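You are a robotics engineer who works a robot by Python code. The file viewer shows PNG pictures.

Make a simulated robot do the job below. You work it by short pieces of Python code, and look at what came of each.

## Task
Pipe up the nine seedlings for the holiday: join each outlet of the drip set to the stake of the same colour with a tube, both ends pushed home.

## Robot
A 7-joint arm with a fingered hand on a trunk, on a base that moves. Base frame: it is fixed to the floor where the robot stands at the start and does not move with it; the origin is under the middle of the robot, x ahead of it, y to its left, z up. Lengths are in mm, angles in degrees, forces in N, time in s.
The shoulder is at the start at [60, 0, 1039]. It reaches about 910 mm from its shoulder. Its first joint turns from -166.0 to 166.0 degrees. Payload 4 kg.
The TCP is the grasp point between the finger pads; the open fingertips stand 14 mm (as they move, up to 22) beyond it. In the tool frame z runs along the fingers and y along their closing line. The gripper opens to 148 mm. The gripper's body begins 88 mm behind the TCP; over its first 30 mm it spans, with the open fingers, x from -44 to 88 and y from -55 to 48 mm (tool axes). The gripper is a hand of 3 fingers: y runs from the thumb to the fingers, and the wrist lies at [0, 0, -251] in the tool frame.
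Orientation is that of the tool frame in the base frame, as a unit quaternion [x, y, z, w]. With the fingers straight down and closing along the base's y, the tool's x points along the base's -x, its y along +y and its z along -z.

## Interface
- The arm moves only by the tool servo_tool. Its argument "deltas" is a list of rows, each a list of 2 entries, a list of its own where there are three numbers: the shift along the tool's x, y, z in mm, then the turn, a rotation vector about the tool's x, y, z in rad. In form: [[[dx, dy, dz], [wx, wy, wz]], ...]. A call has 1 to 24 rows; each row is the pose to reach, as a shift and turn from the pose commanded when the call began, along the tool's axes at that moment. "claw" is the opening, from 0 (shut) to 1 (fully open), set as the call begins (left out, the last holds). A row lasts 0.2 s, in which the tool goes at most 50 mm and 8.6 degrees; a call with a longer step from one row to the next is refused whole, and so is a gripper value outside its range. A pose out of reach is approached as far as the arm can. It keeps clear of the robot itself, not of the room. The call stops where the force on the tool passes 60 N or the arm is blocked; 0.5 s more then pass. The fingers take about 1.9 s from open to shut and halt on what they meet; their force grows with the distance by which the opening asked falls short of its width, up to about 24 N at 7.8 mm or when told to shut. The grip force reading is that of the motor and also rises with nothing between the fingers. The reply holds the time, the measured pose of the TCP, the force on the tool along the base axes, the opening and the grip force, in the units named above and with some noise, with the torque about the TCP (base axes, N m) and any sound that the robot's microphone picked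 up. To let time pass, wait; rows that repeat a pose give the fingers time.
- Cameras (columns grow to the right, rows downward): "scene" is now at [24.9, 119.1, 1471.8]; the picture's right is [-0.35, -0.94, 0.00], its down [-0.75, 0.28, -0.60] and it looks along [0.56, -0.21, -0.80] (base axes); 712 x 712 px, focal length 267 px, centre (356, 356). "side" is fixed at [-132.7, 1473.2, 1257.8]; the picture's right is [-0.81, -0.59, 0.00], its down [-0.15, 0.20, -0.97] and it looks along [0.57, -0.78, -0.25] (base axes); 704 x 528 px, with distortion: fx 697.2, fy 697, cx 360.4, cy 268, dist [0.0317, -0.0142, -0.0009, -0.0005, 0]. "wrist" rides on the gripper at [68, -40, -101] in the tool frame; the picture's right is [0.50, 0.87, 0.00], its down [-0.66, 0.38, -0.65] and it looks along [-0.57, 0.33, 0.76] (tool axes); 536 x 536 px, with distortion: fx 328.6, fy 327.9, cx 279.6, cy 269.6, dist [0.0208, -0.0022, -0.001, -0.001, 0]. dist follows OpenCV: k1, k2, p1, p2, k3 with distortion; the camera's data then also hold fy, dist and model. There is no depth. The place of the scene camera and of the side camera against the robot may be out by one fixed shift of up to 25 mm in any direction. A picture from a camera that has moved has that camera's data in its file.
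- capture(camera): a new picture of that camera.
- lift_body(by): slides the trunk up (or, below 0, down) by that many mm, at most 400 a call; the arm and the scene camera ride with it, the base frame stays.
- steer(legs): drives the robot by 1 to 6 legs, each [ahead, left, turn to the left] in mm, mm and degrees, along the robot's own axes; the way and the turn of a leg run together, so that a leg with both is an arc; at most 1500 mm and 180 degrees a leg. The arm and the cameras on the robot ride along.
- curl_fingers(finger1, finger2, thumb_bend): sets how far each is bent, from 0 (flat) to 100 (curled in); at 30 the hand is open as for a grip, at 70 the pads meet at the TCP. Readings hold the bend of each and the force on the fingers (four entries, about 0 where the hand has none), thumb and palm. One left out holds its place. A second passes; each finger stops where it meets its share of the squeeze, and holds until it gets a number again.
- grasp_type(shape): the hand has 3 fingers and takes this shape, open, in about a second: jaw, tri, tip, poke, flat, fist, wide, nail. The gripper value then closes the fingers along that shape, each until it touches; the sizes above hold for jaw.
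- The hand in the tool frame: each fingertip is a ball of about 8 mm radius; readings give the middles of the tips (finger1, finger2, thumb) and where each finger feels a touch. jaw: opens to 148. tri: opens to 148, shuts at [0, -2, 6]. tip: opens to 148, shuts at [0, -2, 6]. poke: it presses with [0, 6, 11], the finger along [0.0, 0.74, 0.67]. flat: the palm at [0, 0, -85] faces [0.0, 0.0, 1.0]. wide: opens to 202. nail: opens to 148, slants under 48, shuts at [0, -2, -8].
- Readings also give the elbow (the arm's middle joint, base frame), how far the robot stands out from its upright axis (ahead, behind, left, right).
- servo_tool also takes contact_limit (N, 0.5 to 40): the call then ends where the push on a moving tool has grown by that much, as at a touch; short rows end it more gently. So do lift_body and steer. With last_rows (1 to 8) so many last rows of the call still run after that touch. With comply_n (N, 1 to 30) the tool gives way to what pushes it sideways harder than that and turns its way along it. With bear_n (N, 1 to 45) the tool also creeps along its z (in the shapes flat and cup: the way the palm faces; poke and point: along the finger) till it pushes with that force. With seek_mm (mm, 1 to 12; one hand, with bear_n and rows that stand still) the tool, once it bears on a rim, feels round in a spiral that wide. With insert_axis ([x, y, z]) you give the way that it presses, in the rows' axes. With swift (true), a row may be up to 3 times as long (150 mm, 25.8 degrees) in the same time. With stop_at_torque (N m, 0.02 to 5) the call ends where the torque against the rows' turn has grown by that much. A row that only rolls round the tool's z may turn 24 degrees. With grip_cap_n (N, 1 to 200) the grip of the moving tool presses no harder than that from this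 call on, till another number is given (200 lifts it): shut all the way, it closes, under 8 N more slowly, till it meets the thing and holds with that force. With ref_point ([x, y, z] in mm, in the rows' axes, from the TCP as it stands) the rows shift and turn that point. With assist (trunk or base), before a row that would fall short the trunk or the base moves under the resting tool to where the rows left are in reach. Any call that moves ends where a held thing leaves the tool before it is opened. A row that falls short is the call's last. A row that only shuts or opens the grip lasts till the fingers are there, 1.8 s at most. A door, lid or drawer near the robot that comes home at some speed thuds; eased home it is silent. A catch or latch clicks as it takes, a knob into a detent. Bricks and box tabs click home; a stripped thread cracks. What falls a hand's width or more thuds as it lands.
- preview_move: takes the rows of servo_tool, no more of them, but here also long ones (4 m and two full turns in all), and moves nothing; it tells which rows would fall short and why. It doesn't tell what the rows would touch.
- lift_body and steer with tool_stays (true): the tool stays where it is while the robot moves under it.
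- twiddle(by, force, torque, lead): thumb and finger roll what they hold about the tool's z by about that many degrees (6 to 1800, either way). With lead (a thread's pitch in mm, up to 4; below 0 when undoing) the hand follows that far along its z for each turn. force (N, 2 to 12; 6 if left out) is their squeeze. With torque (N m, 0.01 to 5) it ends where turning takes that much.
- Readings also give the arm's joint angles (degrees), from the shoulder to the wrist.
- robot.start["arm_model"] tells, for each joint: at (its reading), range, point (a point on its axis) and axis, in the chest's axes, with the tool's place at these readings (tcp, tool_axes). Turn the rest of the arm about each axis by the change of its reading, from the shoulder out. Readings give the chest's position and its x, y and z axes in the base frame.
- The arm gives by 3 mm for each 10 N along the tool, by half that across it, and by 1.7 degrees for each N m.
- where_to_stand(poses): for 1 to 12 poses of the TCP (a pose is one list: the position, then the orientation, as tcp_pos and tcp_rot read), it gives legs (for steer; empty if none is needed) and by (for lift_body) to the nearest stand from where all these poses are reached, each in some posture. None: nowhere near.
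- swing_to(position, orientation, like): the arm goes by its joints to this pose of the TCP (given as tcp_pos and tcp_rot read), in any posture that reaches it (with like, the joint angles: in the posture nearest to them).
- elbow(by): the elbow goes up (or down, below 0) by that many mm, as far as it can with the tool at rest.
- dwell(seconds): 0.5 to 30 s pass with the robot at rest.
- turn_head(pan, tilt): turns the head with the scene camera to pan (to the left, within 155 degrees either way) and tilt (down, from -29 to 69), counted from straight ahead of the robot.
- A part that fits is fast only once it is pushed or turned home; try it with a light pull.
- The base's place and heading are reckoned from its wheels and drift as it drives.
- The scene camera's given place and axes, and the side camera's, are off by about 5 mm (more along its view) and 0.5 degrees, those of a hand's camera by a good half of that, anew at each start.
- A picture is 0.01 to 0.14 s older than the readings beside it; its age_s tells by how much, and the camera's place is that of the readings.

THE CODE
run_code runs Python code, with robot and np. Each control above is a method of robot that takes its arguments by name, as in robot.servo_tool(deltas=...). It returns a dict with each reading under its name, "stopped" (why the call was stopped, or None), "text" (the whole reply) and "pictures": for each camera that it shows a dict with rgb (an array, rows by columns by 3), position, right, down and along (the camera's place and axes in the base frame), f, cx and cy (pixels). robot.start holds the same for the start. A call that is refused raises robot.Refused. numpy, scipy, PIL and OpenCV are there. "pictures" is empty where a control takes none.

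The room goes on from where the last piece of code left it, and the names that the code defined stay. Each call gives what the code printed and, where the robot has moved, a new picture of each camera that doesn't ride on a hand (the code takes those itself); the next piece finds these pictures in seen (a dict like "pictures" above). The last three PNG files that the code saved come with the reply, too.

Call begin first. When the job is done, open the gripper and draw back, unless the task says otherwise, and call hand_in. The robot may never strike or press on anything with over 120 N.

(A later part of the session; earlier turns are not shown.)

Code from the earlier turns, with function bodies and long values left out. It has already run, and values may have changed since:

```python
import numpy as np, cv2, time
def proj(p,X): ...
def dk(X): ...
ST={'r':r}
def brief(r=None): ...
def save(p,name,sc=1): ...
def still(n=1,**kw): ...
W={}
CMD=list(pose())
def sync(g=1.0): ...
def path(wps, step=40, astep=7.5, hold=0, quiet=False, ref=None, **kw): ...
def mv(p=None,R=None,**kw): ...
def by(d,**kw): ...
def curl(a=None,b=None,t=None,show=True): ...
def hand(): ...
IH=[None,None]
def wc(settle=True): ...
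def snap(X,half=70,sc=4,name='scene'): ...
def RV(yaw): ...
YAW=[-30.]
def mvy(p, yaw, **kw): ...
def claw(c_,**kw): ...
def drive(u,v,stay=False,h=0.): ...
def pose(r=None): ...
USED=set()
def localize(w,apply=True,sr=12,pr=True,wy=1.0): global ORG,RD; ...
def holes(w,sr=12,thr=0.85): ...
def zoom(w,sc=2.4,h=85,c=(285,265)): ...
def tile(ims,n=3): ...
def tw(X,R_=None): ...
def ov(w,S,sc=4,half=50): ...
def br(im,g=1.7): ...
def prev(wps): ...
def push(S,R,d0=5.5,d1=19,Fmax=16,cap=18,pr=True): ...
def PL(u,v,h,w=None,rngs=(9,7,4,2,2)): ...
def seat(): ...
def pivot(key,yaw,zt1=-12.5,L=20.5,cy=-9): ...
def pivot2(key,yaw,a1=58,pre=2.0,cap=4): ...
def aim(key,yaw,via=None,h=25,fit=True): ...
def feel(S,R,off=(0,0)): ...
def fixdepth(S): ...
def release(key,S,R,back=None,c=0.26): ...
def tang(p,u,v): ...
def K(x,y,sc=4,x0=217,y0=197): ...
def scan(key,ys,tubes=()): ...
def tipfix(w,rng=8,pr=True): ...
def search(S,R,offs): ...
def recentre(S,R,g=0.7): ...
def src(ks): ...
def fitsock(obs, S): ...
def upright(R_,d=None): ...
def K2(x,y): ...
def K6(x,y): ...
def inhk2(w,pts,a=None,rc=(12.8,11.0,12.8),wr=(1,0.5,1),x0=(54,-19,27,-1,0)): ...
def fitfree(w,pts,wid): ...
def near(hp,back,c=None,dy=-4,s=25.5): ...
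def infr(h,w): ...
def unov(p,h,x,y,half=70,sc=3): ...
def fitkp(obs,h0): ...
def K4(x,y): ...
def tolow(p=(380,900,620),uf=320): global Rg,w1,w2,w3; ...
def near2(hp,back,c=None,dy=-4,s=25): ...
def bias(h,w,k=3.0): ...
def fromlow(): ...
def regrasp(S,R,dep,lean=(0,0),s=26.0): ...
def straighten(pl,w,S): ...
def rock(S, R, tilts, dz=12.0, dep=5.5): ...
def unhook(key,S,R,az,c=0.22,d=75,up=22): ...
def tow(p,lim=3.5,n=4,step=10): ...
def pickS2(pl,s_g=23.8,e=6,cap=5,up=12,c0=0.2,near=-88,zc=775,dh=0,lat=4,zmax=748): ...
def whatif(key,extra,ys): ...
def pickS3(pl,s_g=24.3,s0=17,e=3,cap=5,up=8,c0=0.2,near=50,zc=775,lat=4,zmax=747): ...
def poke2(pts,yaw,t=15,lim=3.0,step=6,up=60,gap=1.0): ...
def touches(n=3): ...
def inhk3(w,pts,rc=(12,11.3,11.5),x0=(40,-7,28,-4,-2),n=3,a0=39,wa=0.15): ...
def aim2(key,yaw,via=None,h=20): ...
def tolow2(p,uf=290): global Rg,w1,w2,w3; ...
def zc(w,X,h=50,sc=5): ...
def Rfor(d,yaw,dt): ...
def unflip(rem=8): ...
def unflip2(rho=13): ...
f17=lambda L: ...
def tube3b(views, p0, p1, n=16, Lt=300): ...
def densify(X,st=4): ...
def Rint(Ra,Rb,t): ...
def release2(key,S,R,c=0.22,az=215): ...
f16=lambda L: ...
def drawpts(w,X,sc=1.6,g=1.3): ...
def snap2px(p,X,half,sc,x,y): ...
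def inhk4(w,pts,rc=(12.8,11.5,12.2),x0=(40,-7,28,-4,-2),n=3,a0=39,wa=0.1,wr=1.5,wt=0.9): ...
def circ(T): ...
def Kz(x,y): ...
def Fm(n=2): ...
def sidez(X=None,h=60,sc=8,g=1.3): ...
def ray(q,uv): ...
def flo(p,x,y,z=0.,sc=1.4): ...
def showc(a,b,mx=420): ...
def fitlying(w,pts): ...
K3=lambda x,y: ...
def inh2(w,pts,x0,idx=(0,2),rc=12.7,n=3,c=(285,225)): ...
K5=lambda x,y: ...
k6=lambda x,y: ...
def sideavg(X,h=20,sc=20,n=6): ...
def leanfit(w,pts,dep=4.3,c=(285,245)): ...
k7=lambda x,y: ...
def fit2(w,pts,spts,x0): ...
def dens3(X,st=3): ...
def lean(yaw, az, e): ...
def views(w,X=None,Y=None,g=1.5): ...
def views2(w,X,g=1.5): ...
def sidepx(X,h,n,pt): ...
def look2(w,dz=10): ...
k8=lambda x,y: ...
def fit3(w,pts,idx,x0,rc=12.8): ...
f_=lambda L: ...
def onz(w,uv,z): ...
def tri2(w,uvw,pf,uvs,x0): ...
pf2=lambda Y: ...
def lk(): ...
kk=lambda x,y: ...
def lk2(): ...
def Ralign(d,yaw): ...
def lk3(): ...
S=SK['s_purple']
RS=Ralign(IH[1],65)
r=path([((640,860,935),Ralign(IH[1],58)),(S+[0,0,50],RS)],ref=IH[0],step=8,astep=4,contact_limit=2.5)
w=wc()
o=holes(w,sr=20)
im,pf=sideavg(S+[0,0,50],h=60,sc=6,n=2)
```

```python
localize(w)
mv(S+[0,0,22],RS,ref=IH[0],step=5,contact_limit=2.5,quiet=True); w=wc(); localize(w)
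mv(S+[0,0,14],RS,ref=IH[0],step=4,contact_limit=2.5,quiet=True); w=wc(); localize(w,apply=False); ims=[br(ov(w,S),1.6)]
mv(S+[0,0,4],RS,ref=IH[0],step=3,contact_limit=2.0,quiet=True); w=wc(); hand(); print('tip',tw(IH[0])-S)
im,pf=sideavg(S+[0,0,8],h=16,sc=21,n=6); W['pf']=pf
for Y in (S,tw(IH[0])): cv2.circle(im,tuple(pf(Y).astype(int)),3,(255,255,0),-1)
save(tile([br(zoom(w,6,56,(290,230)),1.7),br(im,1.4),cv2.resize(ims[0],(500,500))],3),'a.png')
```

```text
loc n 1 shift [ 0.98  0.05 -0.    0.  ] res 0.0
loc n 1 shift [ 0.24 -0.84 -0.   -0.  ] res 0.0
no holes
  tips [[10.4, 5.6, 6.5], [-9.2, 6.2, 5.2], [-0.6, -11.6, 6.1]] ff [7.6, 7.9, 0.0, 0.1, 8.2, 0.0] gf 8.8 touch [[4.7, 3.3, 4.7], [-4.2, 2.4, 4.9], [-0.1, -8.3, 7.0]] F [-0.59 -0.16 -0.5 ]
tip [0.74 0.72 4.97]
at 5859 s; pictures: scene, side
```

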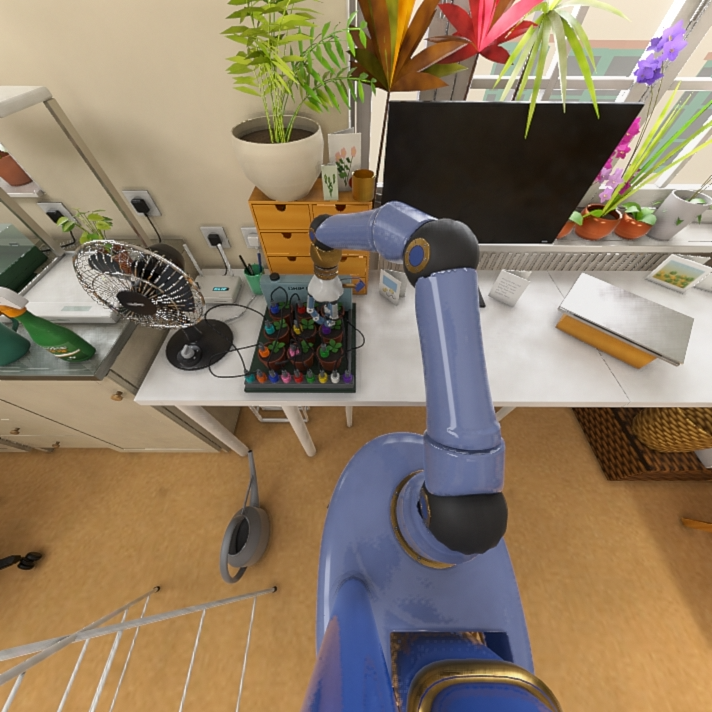

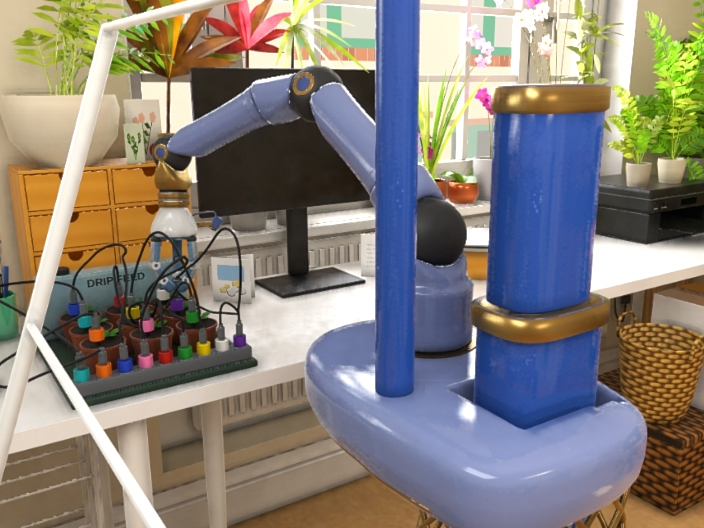

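```python
save(tile([br(zoom(w,6,56,(290,230)),1.7),br(im,1.4)],2),'a.png'); save(br(ov(w,S),1.6),'b.png')
```

```text
at 5859 s; pictures: a.png, b.png
```

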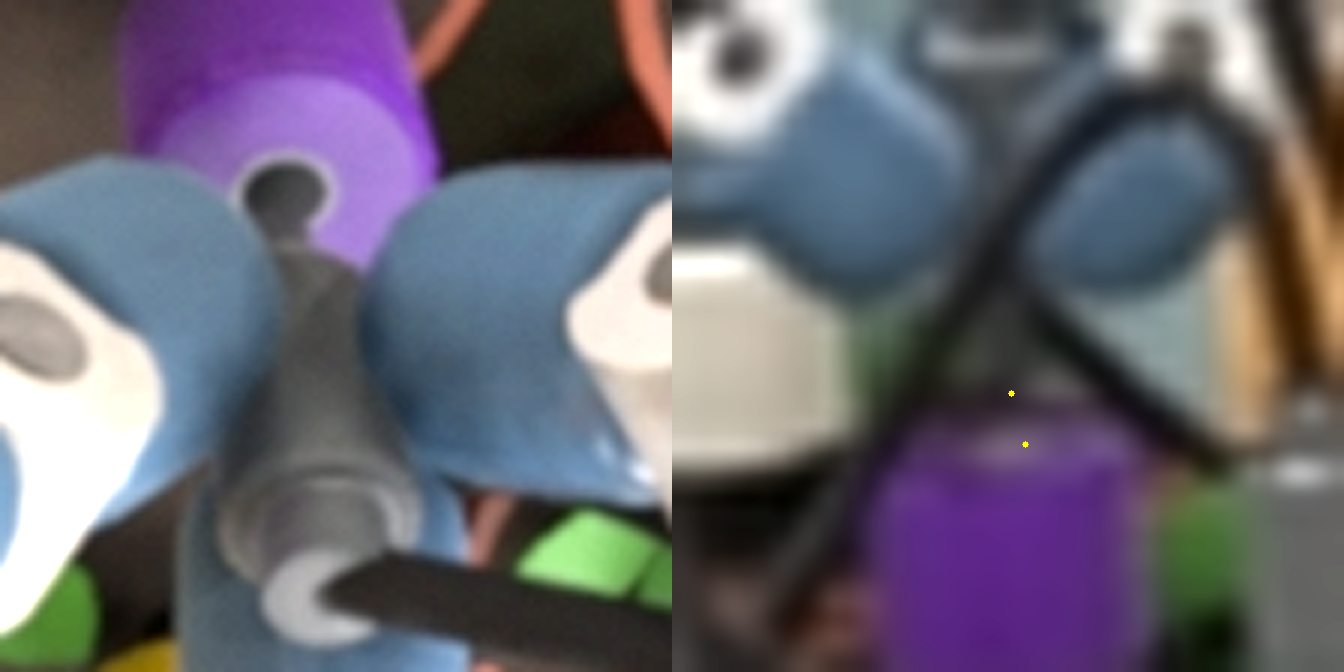

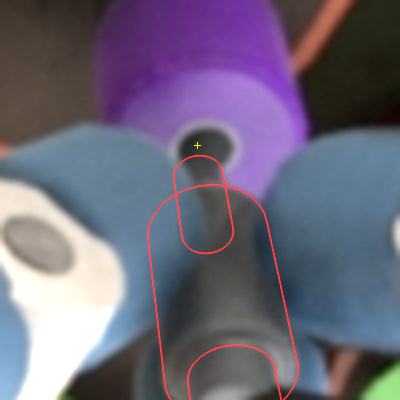

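```python
S1=S+[-0.9,-0.1,0]
mv(S1+[0,0,2.5],RS,ref=IH[0],step=1.5,quiet=True); w=wc(); ims=[br(ov(w,S),1.6)]
r=mv(S1+[0,0,-7],RS,ref=IH[0],step=0.8,contact_limit=3.0); print('tip',tw(IH[0])-S,'F',Fm(2)); w=wc(); ims.append(br(ov(w,S),1.6)); hand()
im,pf=sideavg(S+[0,0,8],h=16,sc=12.5,n=4)
save(tile(ims+[br(im,1.4)],3),'a.png')
```

```text
t 5863.6 pos [643.5  919.32 861.14] F [ 1.13  0.42 -1.2 ] w 6.9 gf 12.3 q [-4, 48, 32, 76, -18, 66, -121] stop stopped in row 12: the force on the tool changed by as much as was asked; the commanded pose now lies on the row's line, as far along as the tool got 
tip [-0.49 -0.07 -5.03] F [2.13 0.17 1.05]
  tips [[10.4, 5.9, 6.3], [-8.7, 5.7, 4.9], [-0.6, -11.6, 6.1]] ff [8.0, 8.7, 0.0, 0.1, 9.9, 0.0] gf 8.2 touch [[5.5, 2.9, 4.7], [-3.7, 3.2, 5.0], [0.2, -7.5, 7.4]] F [ 1.79 -0.05  1.3 ]
at 5865 s; pictures: scene, side, a.png
```

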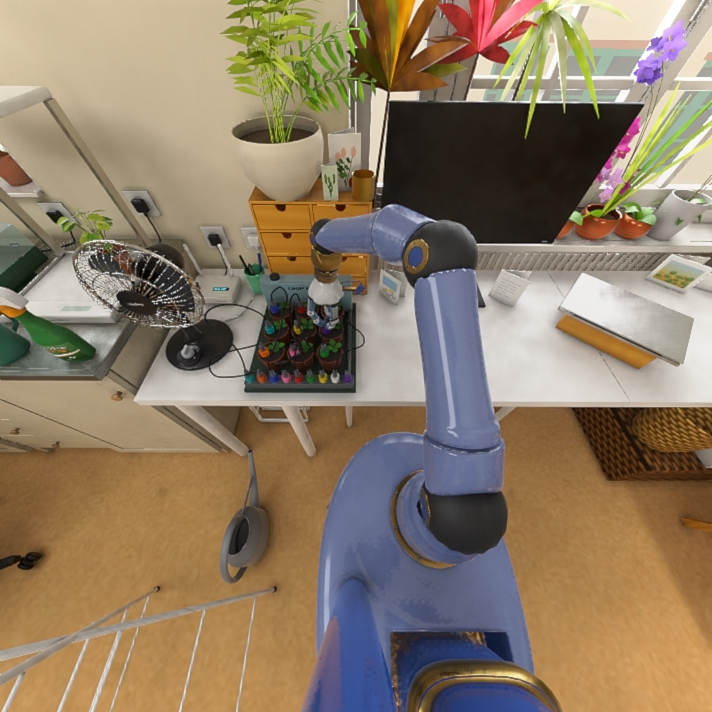

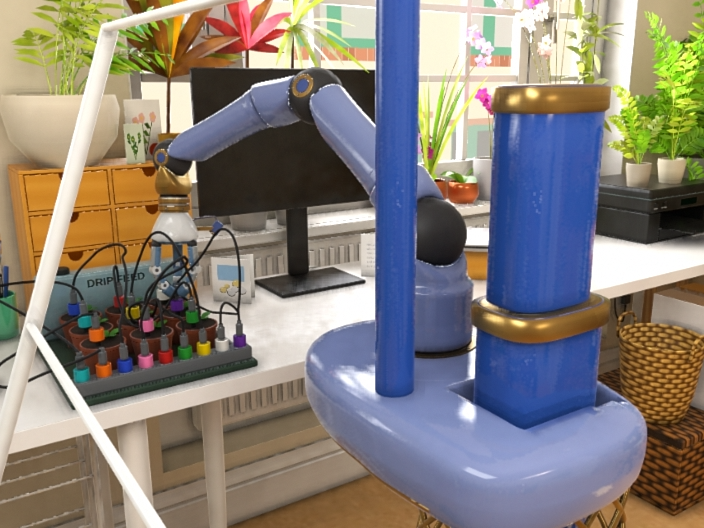

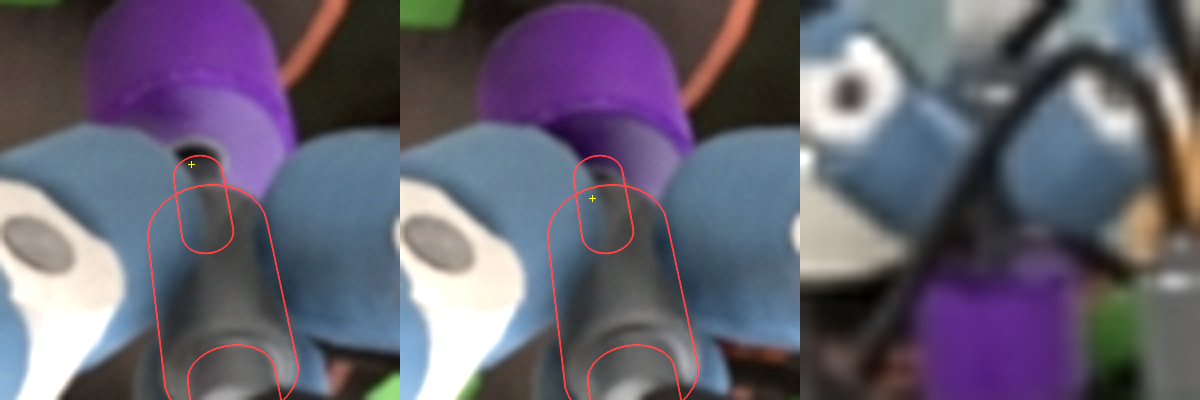

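```python
by([0.6,0.05,0],step=0.5,quiet=True); F=Fm(2); print(F)
S2=CMD[0]+CMD[1]@IH[0]; S2[2]=S[2]; print(S2-S)
ok=push(S2,CMD[1].copy(),d0=6.0,d1=18,Fmax=17,cap=18)
w=wc(); im,pf=sideavg(S+[0,0,8],h=16,sc=21,n=5)
save(tile([br(zoom(w,6,56,(290,230)),1.7),br(im,1.4)],2),'a.png')
```

```text
[1.61 0.92 1.45]
[-0.29 -0.15  0.  ]
NO SNAP [(6.0, -5.5, 1.5), (7.5, -5.6, 2.8), (9.0, -6.9, 4.6), (10.5, -7.7, 6.3), (12.0, -8.2, 6.7), (13.5, -8.5, 8.9), (15.0, -9.1, 10.1), (16.5, -11.5, 10.0), (18.0, -11.7, 14.5)] F [ 1.93  0.13 14.5 ]
  tips [[8.9, 5.7, 4.9], [-8.3, 6.3, 4.8], [-0.3, -11.5, 5.5]] ff [19.4, 19.8, 0.1, 0.0, 25.9, 0.0] gf 17.5 touch [[5.1, 4.2, 4.7], [-4.1, 2.7, 5.1], [0.9, -8.0, 7.8]] F [ 1.93  0.13 14.5 ]
at 5873 s; pictures: scene, side, a.png
```

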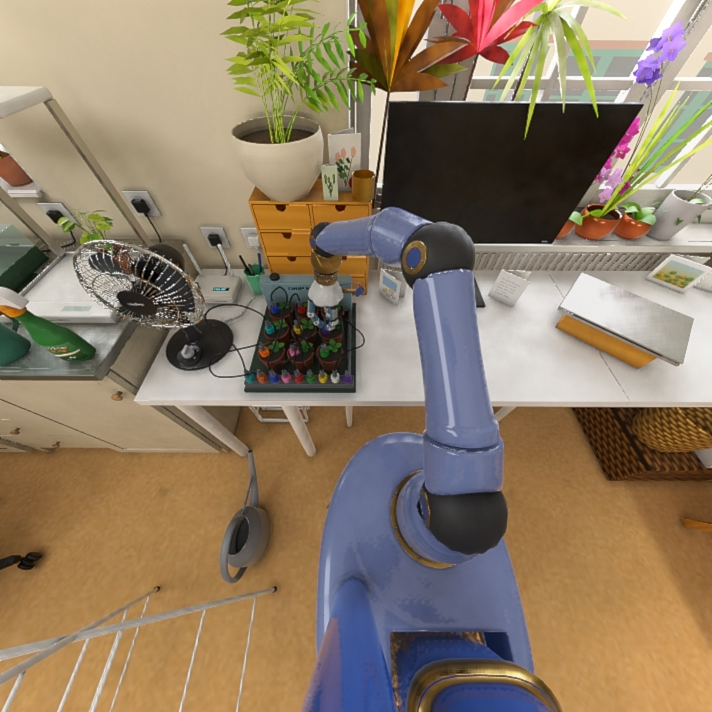

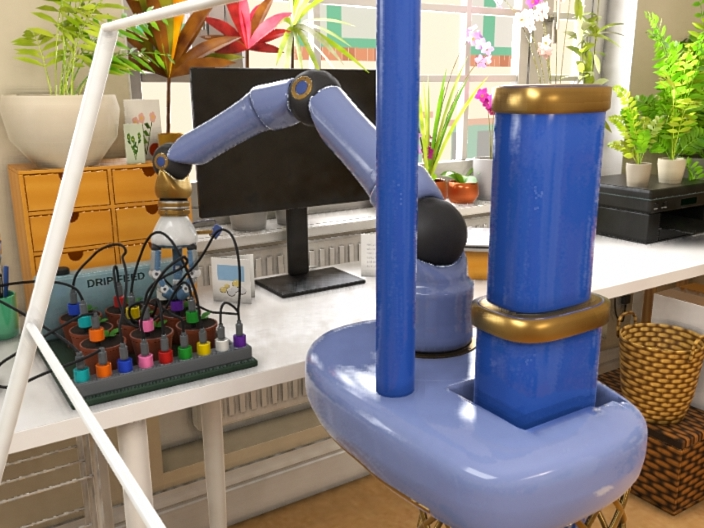

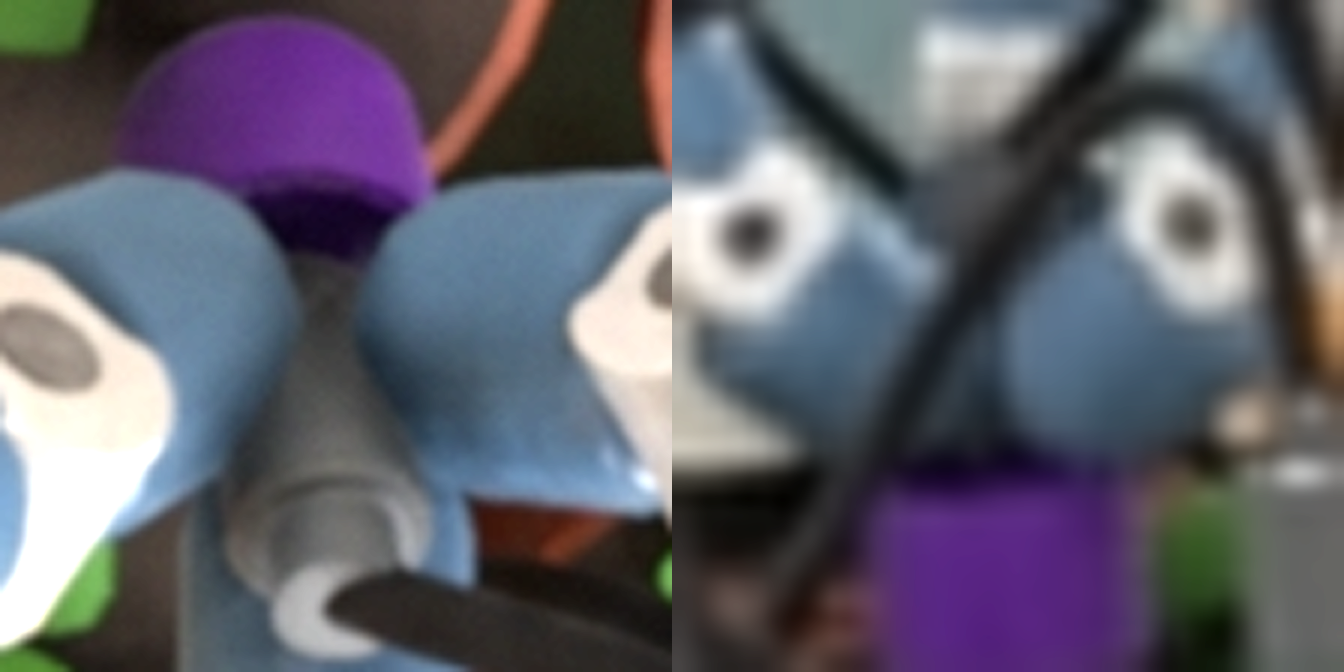

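```python
print(ST['r']['text'][-500:])
R=CMD[1].copy()
for dz in (19.2,20.4):
    r=mv(S2+[0,0,-dz],R,ref=IH[0],step=1.2,hold=2,quiet=True); print(dz,(tw(IH[0])-S).round(1),dk(r['contact_force']),r.get('sound'),'snap' in r['text']); hand()
    if 'snap' in r['text'] or dk(r['contact_force'])[2]>19: break
```

```text
ngertips: [[8.9, 5.7, 4.9], [-8.3, 6.3, 4.8], [-0.3, -11.5, 5.5]]
touch: [[5.4, 4.0, 5.3], [-4.0, 3.2, 5.0], [0.9, -8.4, 7.6]]
joint angles: [-3.8, 49.0, 31.9, 75.8, -18.1, 64.9, -120.5]
elbow: [661.8, 472.5, 1222.7]
trunk travel left (down, up): [-461.0, 129.0]
robot x, y, heading: [349.2, 584.6, -25.8]
stands out: [633.0, 331.0, 329.0, 306.0]
chest position: [347.2, 584.6, 1025.8]
chest axes: [[0.9003, -0.4353, 0.0006], [0.4353, 0.9003, 0.0003], [-0.0007, 0.0, 1.0]]
head pan, tilt: [0.0, 55.0]
19.2 [ -0.1   0.9 -11.9] [ 2.59 -0.34 15.  ] None False
  tips [[9.1, 6.8, 4.9], [-8.3, 6.3, 4.8], [-0.4, -9.8, 4.9]] ff [19.9, 19.9, 0.1, 0.0, 28.2, 0.1] gf 18.5 touch [[4.7, 3.6, 4.9], [-4.5, 4.9, 4.8], [1.2, -7.7, 8.1]] F [ 2.59 -0.34 15.  ]
20.4 [ -0.3   0.8 -12.8] [ 1.74 -0.18 19.4 ] None False
  tips [[9.1, 6.8, 4.9], [-8.3, 6.3, 4.8], [-0.4, -9.8, 4.9]] ff [20.3, 20.2, 0.0, 0.1, 30.3, 0.0] gf 17.9 touch [[4.5, 3.4, 4.9], [-4.0, 3.9, 5.3], [2.1, -8.2, 7.8]] F [ 1.74 -0.18 19.4 ]
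at 5874 s; pictures: scene, side
```

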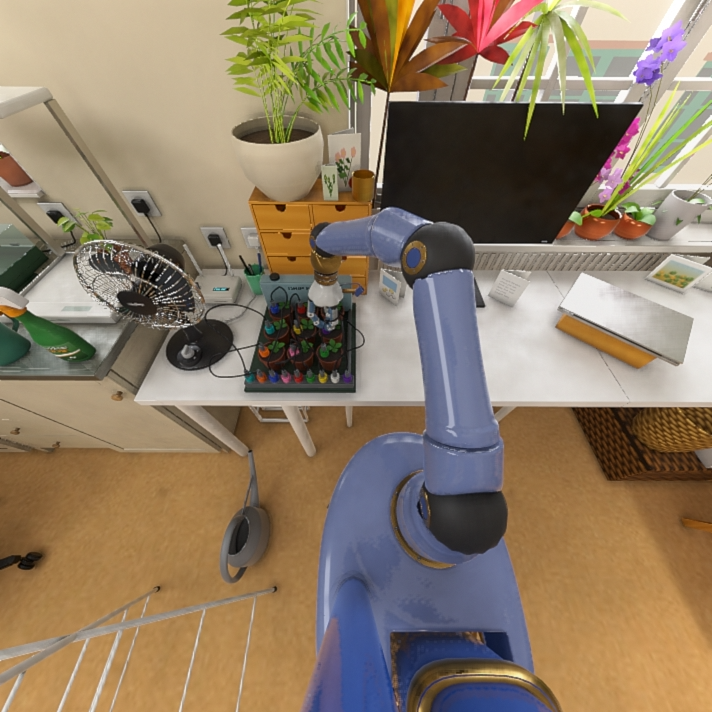

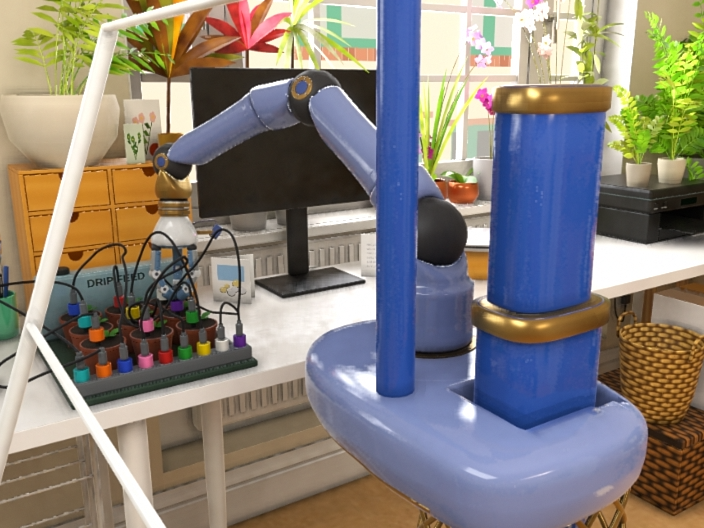

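```python
for dz in (16,13,11,10):
    r=mv(S2+[0,0,-dz],R,ref=IH[0],step=1.5,hold=1,quiet=True); F=dk(r['contact_force']); print(dz,F)
    if F[2]<1: break
print(Fm(2)); hand()
still(4,claw=0,grip_cap_n=4); hand()
w=wc(); ims=[br(zoom(w,4,56,(290,240)),1.7)]
curl(66.6,66.6,66.6); sync(); print(Fm(2))
w=wc(); ims.append(br(zoom(w,4,56,(290,240)),1.7)); im,pf=sideavg(S+[0,0,8],h=16,sc=14,n=4)
save(tile(ims+[br(im,1.4)],3),'a.png')
```

```text
16 [2.8  0.87 8.  ]
13 [1.48 0.14 2.1 ]
11 [ 0.27 -0.1  -1.4 ]
[ 0.12  0.22 -1.05]
  tips [[9.9, 5.6, 5.9], [-8.6, 5.7, 5.5], [-0.3, -10.1, 6.8]] ff [12.1, 11.6, 0.1, 0.1, 13.4, 0.1] gf 12.6 touch [[5.5, 2.8, 5.6], [-4.0, 3.1, 4.8], [1.0, -8.8, 6.5]] F [-0.18  0.14 -1.6 ]
  tips [[9.9, 6.7, 6.0], [-9.4, 6.1, 6.6], [-1.0, -11.7, 6.9]] ff [4.5, 4.2, 0.1, 0.1, 5.4, 0.0] gf 3.4 touch [[4.6, 2.6, 6.2], [-5.4, 2.9, 6.2], [2.0, -8.3, 7.0]] F [ 0.62 -0.37  0.1 ]
  tips [[12.6, 7.9, 5.5], [-13.4, 8.6, 5.7], [-0.4, -16.6, 6.7]] ff [0.0, 0.0, 0.1, 0.0, 0.0, 0.0] gf 0.1 touch None F [-0.31 -0.04  0.  ]
[ 0.02 -0.27 -0.05]
at 5882 s; pictures: scene, side, a.png
```

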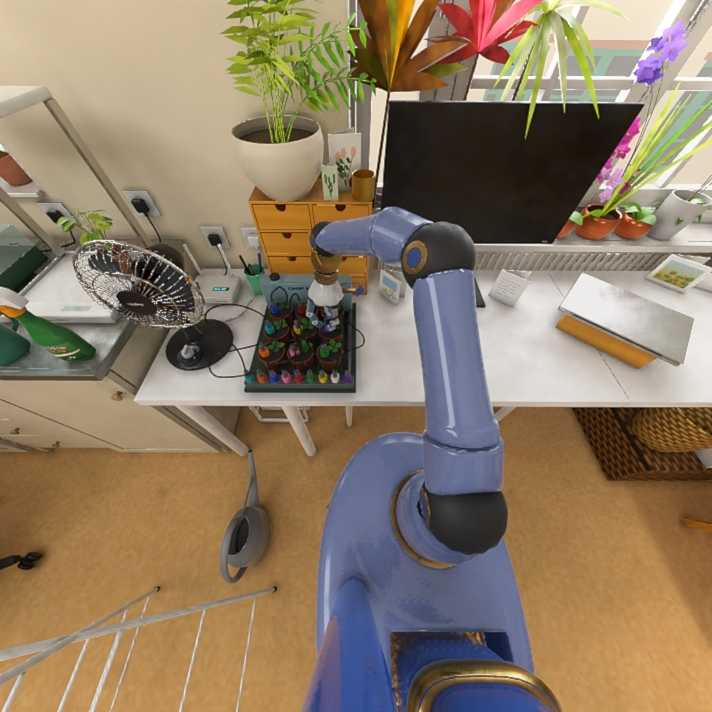

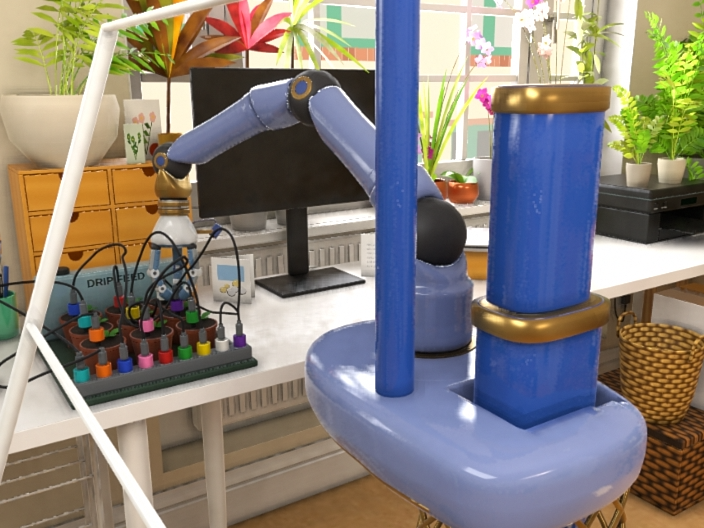

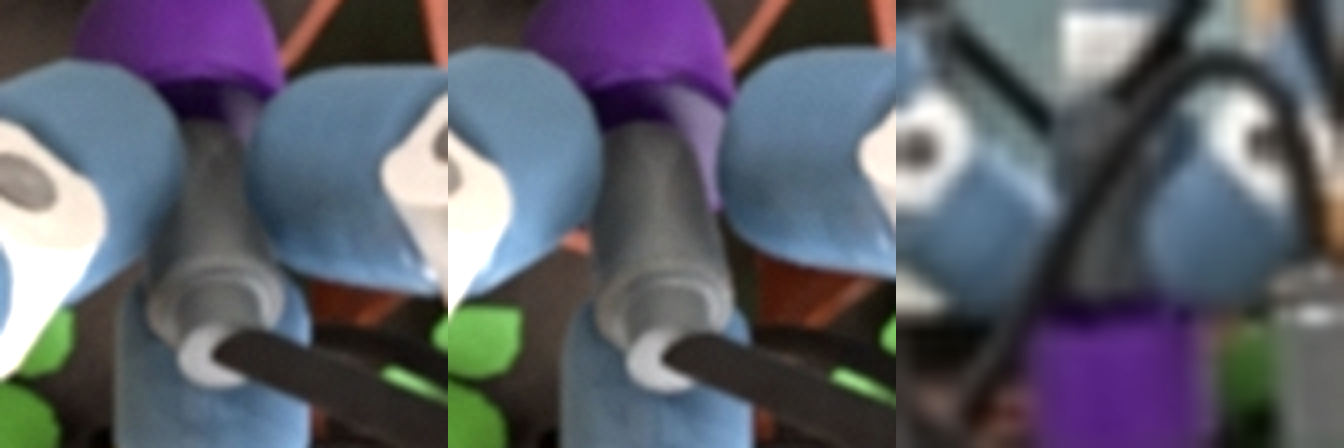

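```python
gp=np.array([-0.3,-0.6,6.]); Pg=CMD[0]+CMD[1]@gp; print(Pg-S)
RN=RV(65)
r=mv(Pg+[0,0,5],RN,ref=gp,step=1.0,astep=2,contact_limit=2.5,quiet=True); print(tw(gp)-S)
still(6,claw=0,grip_cap_n=6); hand(); F=Fm(2); print(F)
w=wc(); ims=[br(zoom(w,4,56,(290,240)),1.7)]; im,pf=sideavg(S+[0,0,8],h=16,sc=14,n=4)
save(tile(ims+[br(im,1.4)],3),'a.png')
```

```text
[-0.52  0.73 10.54]
[-0.93  1.17 17.14]
  tips [[9.6, 5.6, 7.2], [-10.0, 6.2, 6.0], [0.0, -13.1, 6.3]] ff [7.2, 6.9, 0.0, 0.0, 7.4, 0.1] gf 6.3 touch [[4.5, 3.3, 7.1], [-4.3, 3.0, 5.5], [0.3, -7.1, 6.0]] F [0.05 0.36 0.8 ]
[0.2  0.04 0.3 ]
at 5887 s; pictures: scene, side, a.png
```

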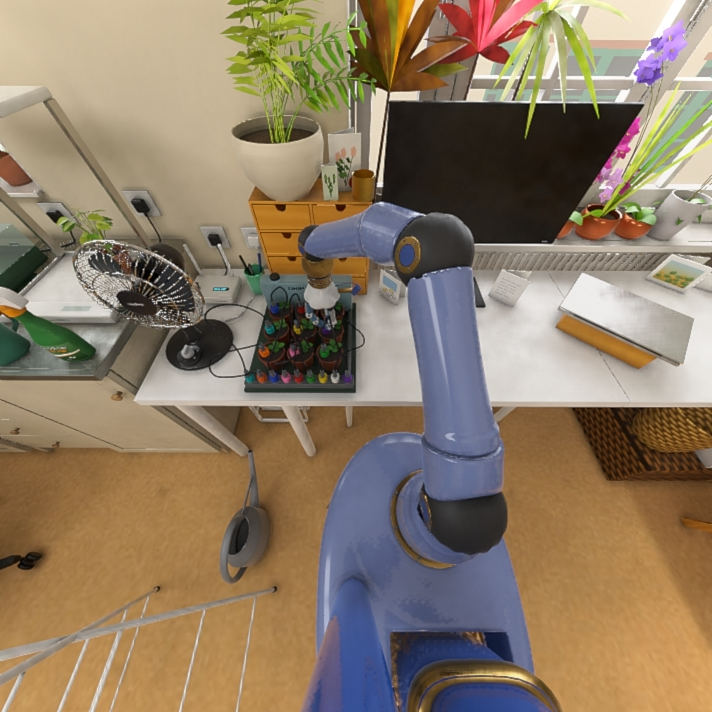

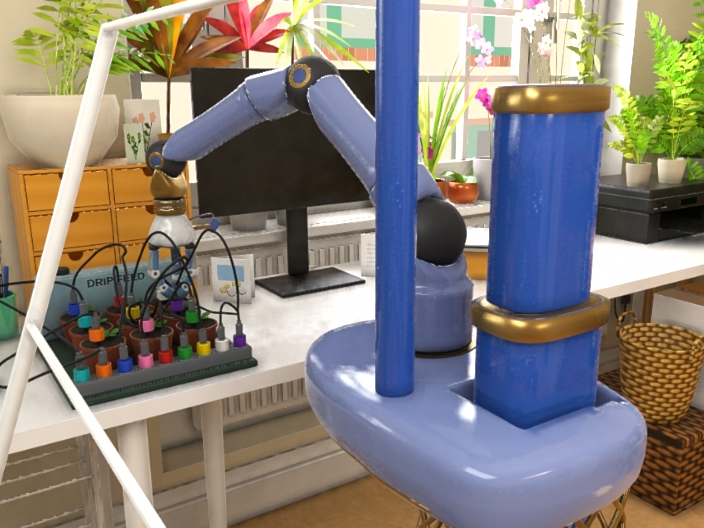

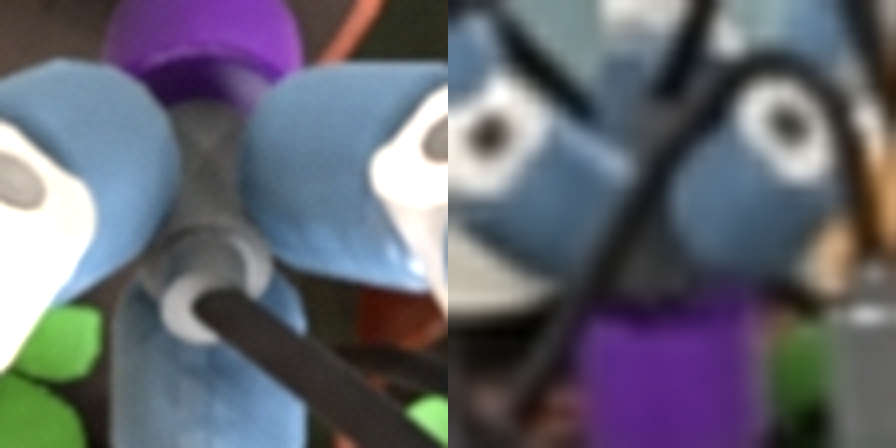

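```python
still(3,claw=0,grip_cap_n=18); P0=CMD[0].copy(); z0=pose()[0][2]; log=[]; snapd=False
for dz in np.arange(1,10.1,1.0):
    r=mv(P0-[0,0,dz],RN,step=1.0,hold=1,quiet=True); F=dk(r['contact_force']); log.append((dz,round(pose()[0][2]-z0,1),F.round(1).tolist()))
    if 'snap' in r['text'] or r.get('sound'): snapd=True; print('SOUND',r.get('sound'),dz)
    if F[2]>19 or (snapd and F[2]>9) or r['stopped']: break
print(snapd,log); hand()
w=wc(); ims=[br(zoom(w,4,56,(290,240)),1.7)]; im,pf=sideavg(S+[0,0,8],h=16,sc=14,n=4)
save(tile(ims+[br(im,1.4)],3),'a.png')
```

```text
['heard: snap']
SOUND None 4.0
True [(1.0, -0.2, [-0.3, -0.3, 3.2]), (2.0, -1.2, [-0.6, -0.7, 5.2]), (3.0, -1.2, [-0.1, -0.4, 4.1]), (4.0, -2.5, [-0.9, -0.1, 8.1]), (5.0, -2.6, [-0.2, 0.2, 8.2]), (6.0, -2.5, [3.2, 0.9, 8.0]), (7.0, -2.7, [4.2, 1.1, 9.8])]
  tips [[9.3, 6.1, 6.3], [-9.3, 6.5, 6.2], [0.2, -12.1, 6.0]] ff [18.3, 19.3, 0.1, 0.0, 21.3, 0.0] gf 18.6 touch [[4.9, 2.7, 6.3], [-4.6, 3.3, 5.5], [1.1, -6.9, 5.7]] F [4.23 1.1  9.8 ]
at 5891 s; pictures: scene, side, a.png
```

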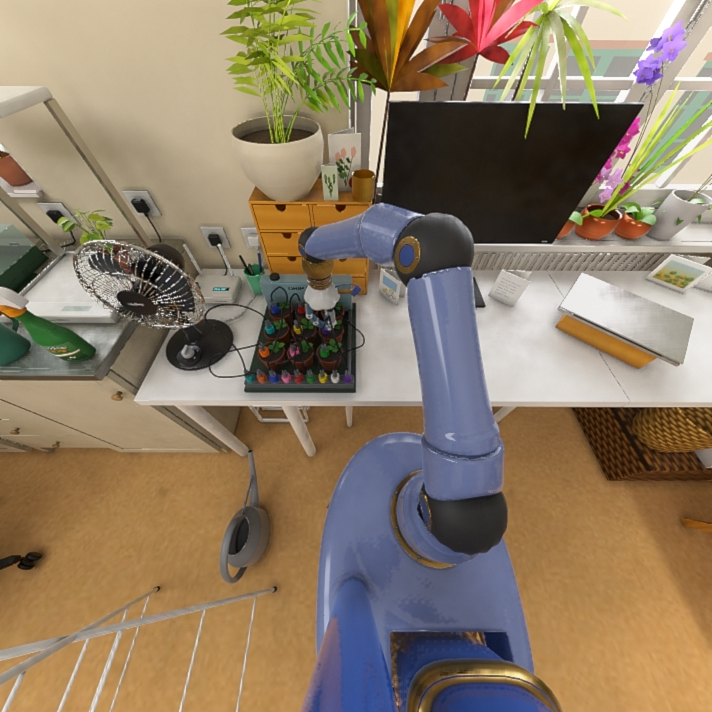

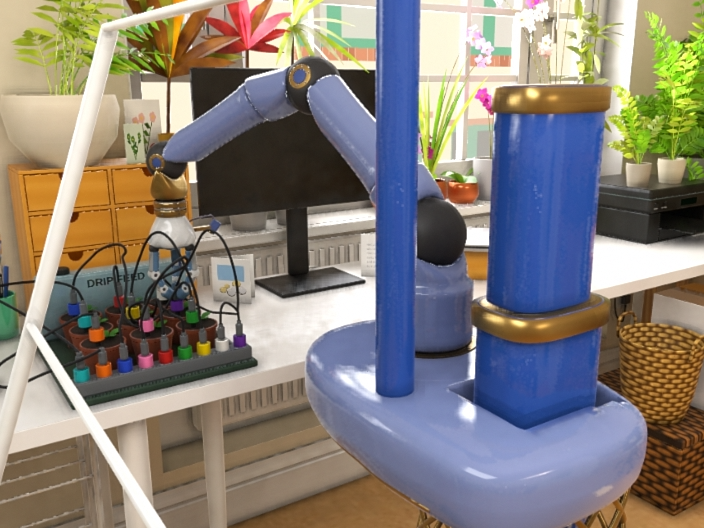

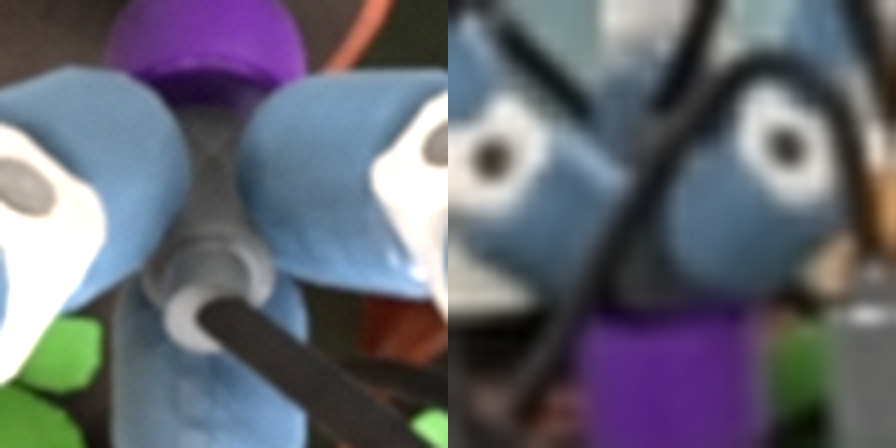

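```python
for dz in (4.5,2.5,1.5,0.5):
    r=mv(P0-[0,0,dz],RN,step=1.0,hold=1,quiet=True); F=Fm(1); print(dz,round(pose()[0][2]-z0,1),F, [l for l in r['text'].split('\n') if 'heard' in l])
    if F[2]<-2.0: break
mv(P0-[0,0,2.5],RN,step=1.0,hold=1,quiet=True); print(Fm(1))
claw(0.16,grip_cap_n=200); still(3); sync(); USED.add('s_purple'); hand()
r=by([0,0,40],step=5,contact_limit=2.5)
w=wc(); im,pf=sideavg(S+[0,0,50],h=60,sc=6,n=2)
save(tile([cv2.resize(br(w['rgb'],1.4),(720,720)),br(im,1.2)],2),'a.png')
```

```text
4.5 -2.5 [-0.4  1.8  4.3] []
2.5 -2.2 [0.99 0.24 1.2 ] []
1.5 -2.2 [ 0.83 -0.6   1.  ] []
0.5 -1.7 [-1.4  -0.32 -1.6 ] []
[ 0.49 -0.1   2.6 ]
  tips [[16.9, 10.2, 5.4], [-17.3, 10.0, 5.9], [-0.8, -19.7, 6.0]] ff [0.1, 0.1, 0.0, 0.0, 0.1, 0.1] gf 0.0 touch None F [ 0.45  0.21 -0.3 ]
t 5903.0 pos [642.4  920.02 897.64] F [ 0.25  0.89 -1.7 ] w 22.9 gf 0.0 q [-7, 42, 30, 79, -22, 65, -116] stop None
at 5904 s; pictures: scene, side, a.png
```

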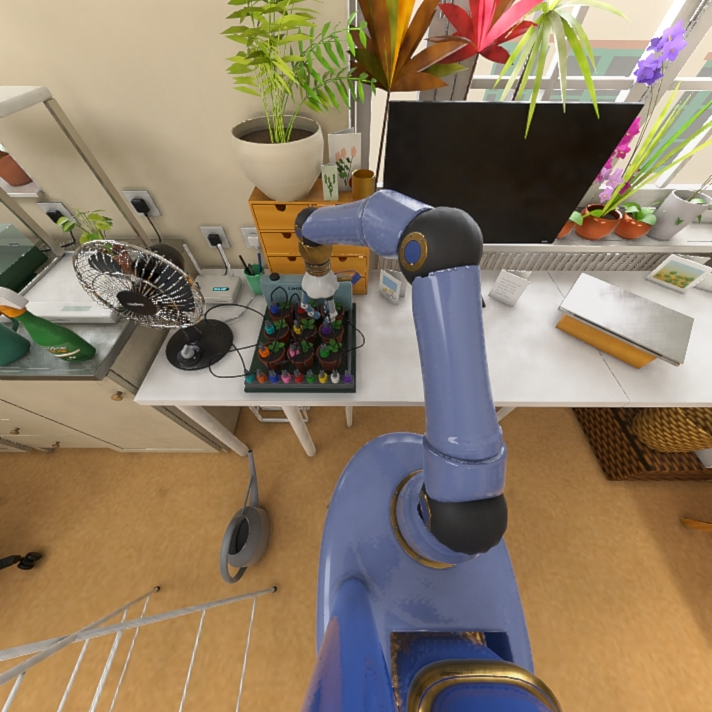

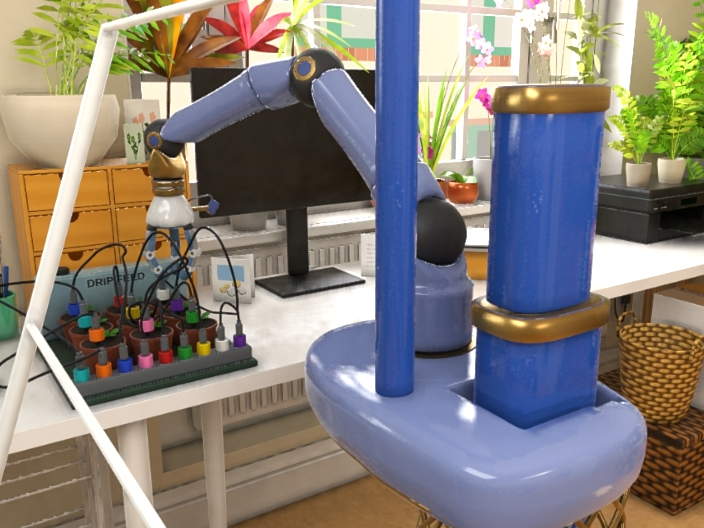

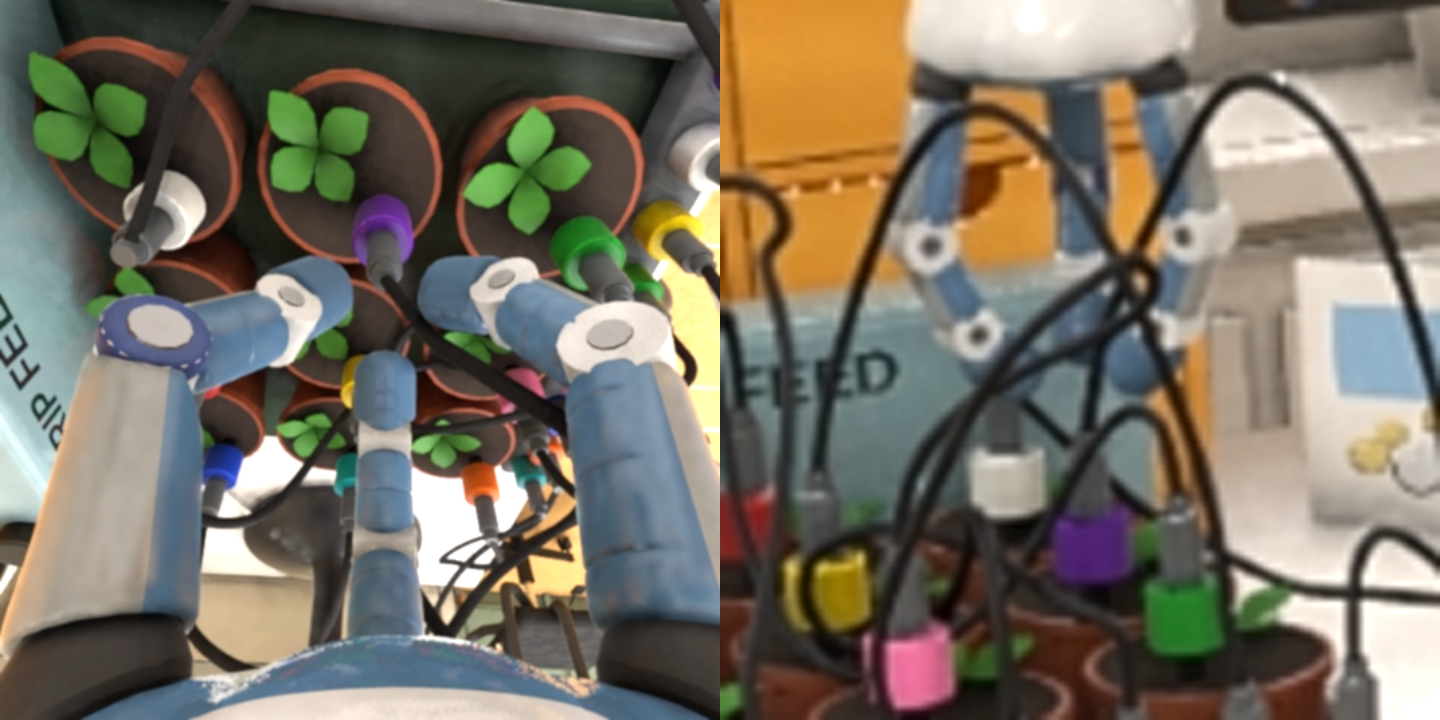

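```python
r=by([14,-6,50],step=5,contact_limit=2.5)
if not r['stopped']: r=by([8,-14,75],step=6,contact_limit=2.5)
w=wc(); im,pf=sideavg(S+[0,0,100],h=75,sc=4.8,n=2)
save(tile([cv2.resize(br(w['rgb'],1.4),(720,720)),br(im,1.2)],2),'a.png'); hand()
```

```text
t 5906.1 pos [657.27 915.38 947.14] F [ 0.42 -1.13  0.1 ] w 22.9 gf 0.0 q [-7, 41, 31, 72, -20, 73, -118] stop None 
t 5909.7 pos [ 664.96  899.88 1024.34] F [ 0.19  0.31 -0.1 ] w 22.9 gf 0.1 q [-6, 39, 32, 61, -19, 85, -122] stop None 
  tips [[16.9, 10.2, 5.4], [-17.3, 10.0, 5.9], [-0.8, -19.7, 6.0]] ff [0.0, 0.1, 0.0, 0.0, 0.0, 0.1] gf 0.1 touch None F [-0.14 -0.18  0.1 ]
at 5910 s; pictures: scene, side, a.png
```

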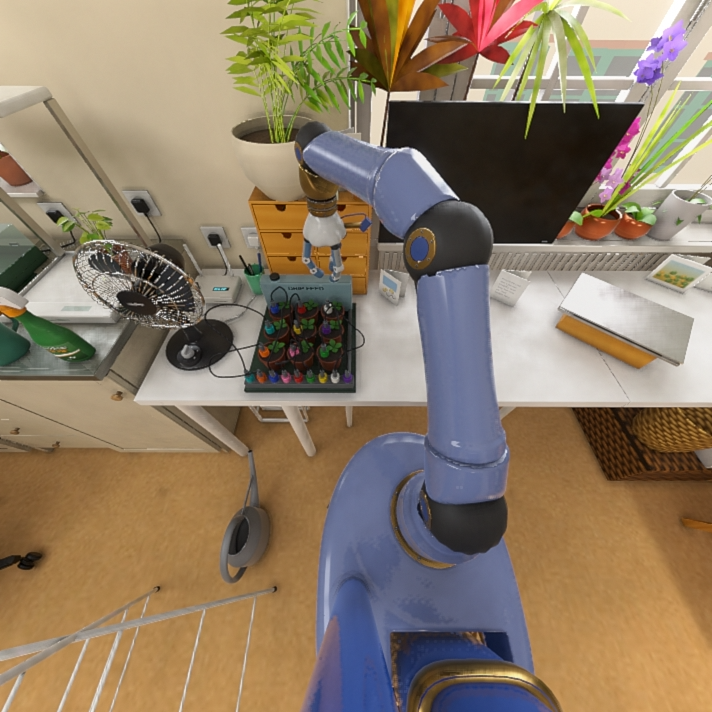

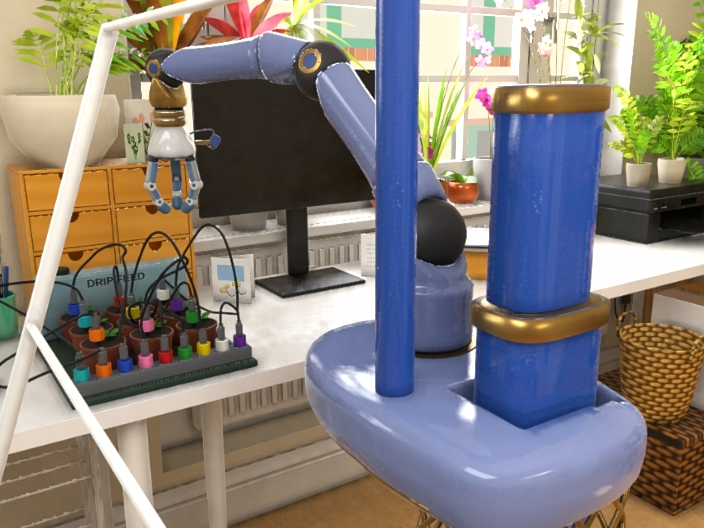

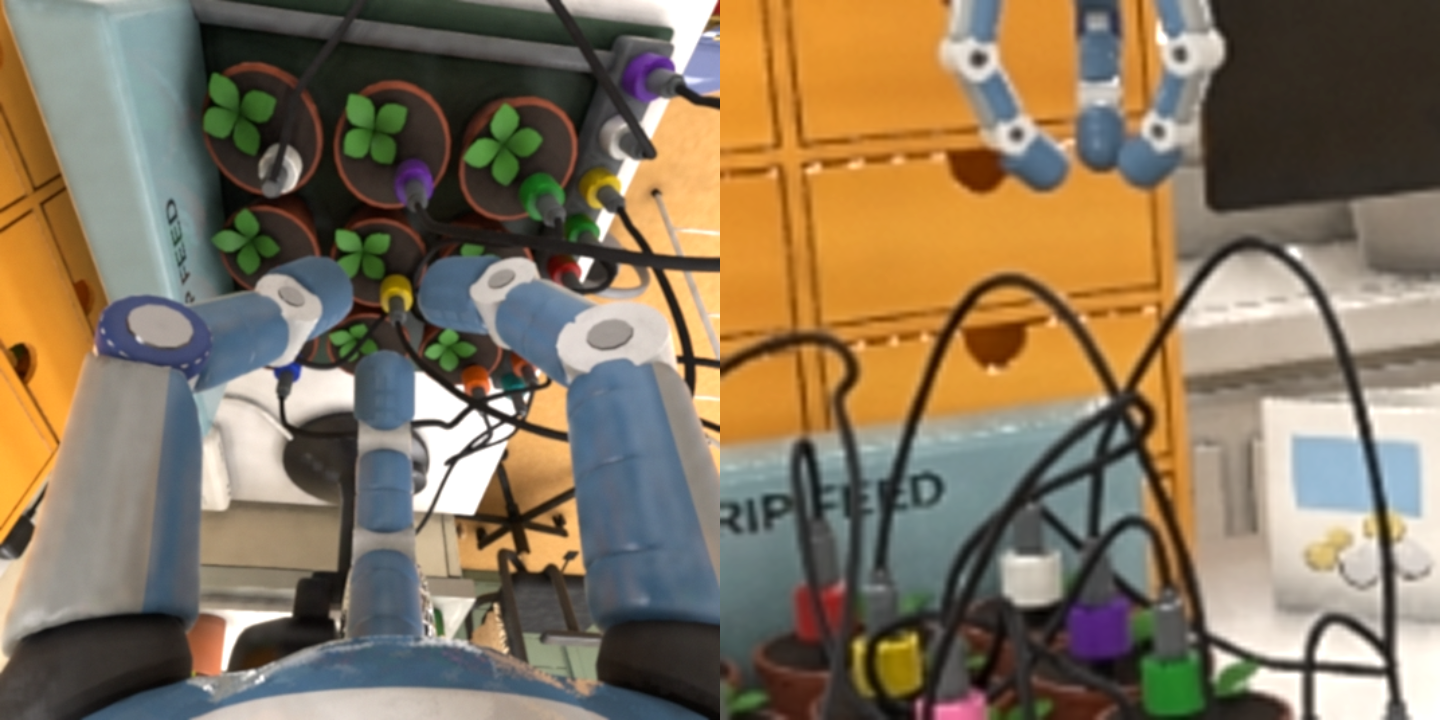

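```python
r=mvy([600,860,1060],40,step=15,contact_limit=4,quiet=True)
claw(0.9); still(6)
prev([((470,960,1060),RV(-30))])
r=mvy([470,960,1065],-30,step=15,contact_limit=4)
w=wc(); W['v1']=w
save(cv2.resize(br(w['rgb'],1.4),None,fx=2.2,fy=2.2,interpolation=cv2.INTER_CUBIC),'a.png')
im,pf=sideavg(np.array([580,990,850.]),h=125,sc=5,n=8); save(br(im,1.2),'b.png')
```

```text
every row is in reach
fingertips at the last pose, as now bent (base frame): [[796.0, 742.0, 1055.0], [871.0, 635.0, 1055.0], [742.0, 625.0, 1055.0]]
t 5924.7 pos [ 469.94  957.38 1064.24] F [-0.45 -0.21  0.  ] w 132.6 gf 0.1 q [-19, 10, 25, 93, -5, 77, -16] stop None
at 5925 s; pictures: scene, side, a.png, b.png
```

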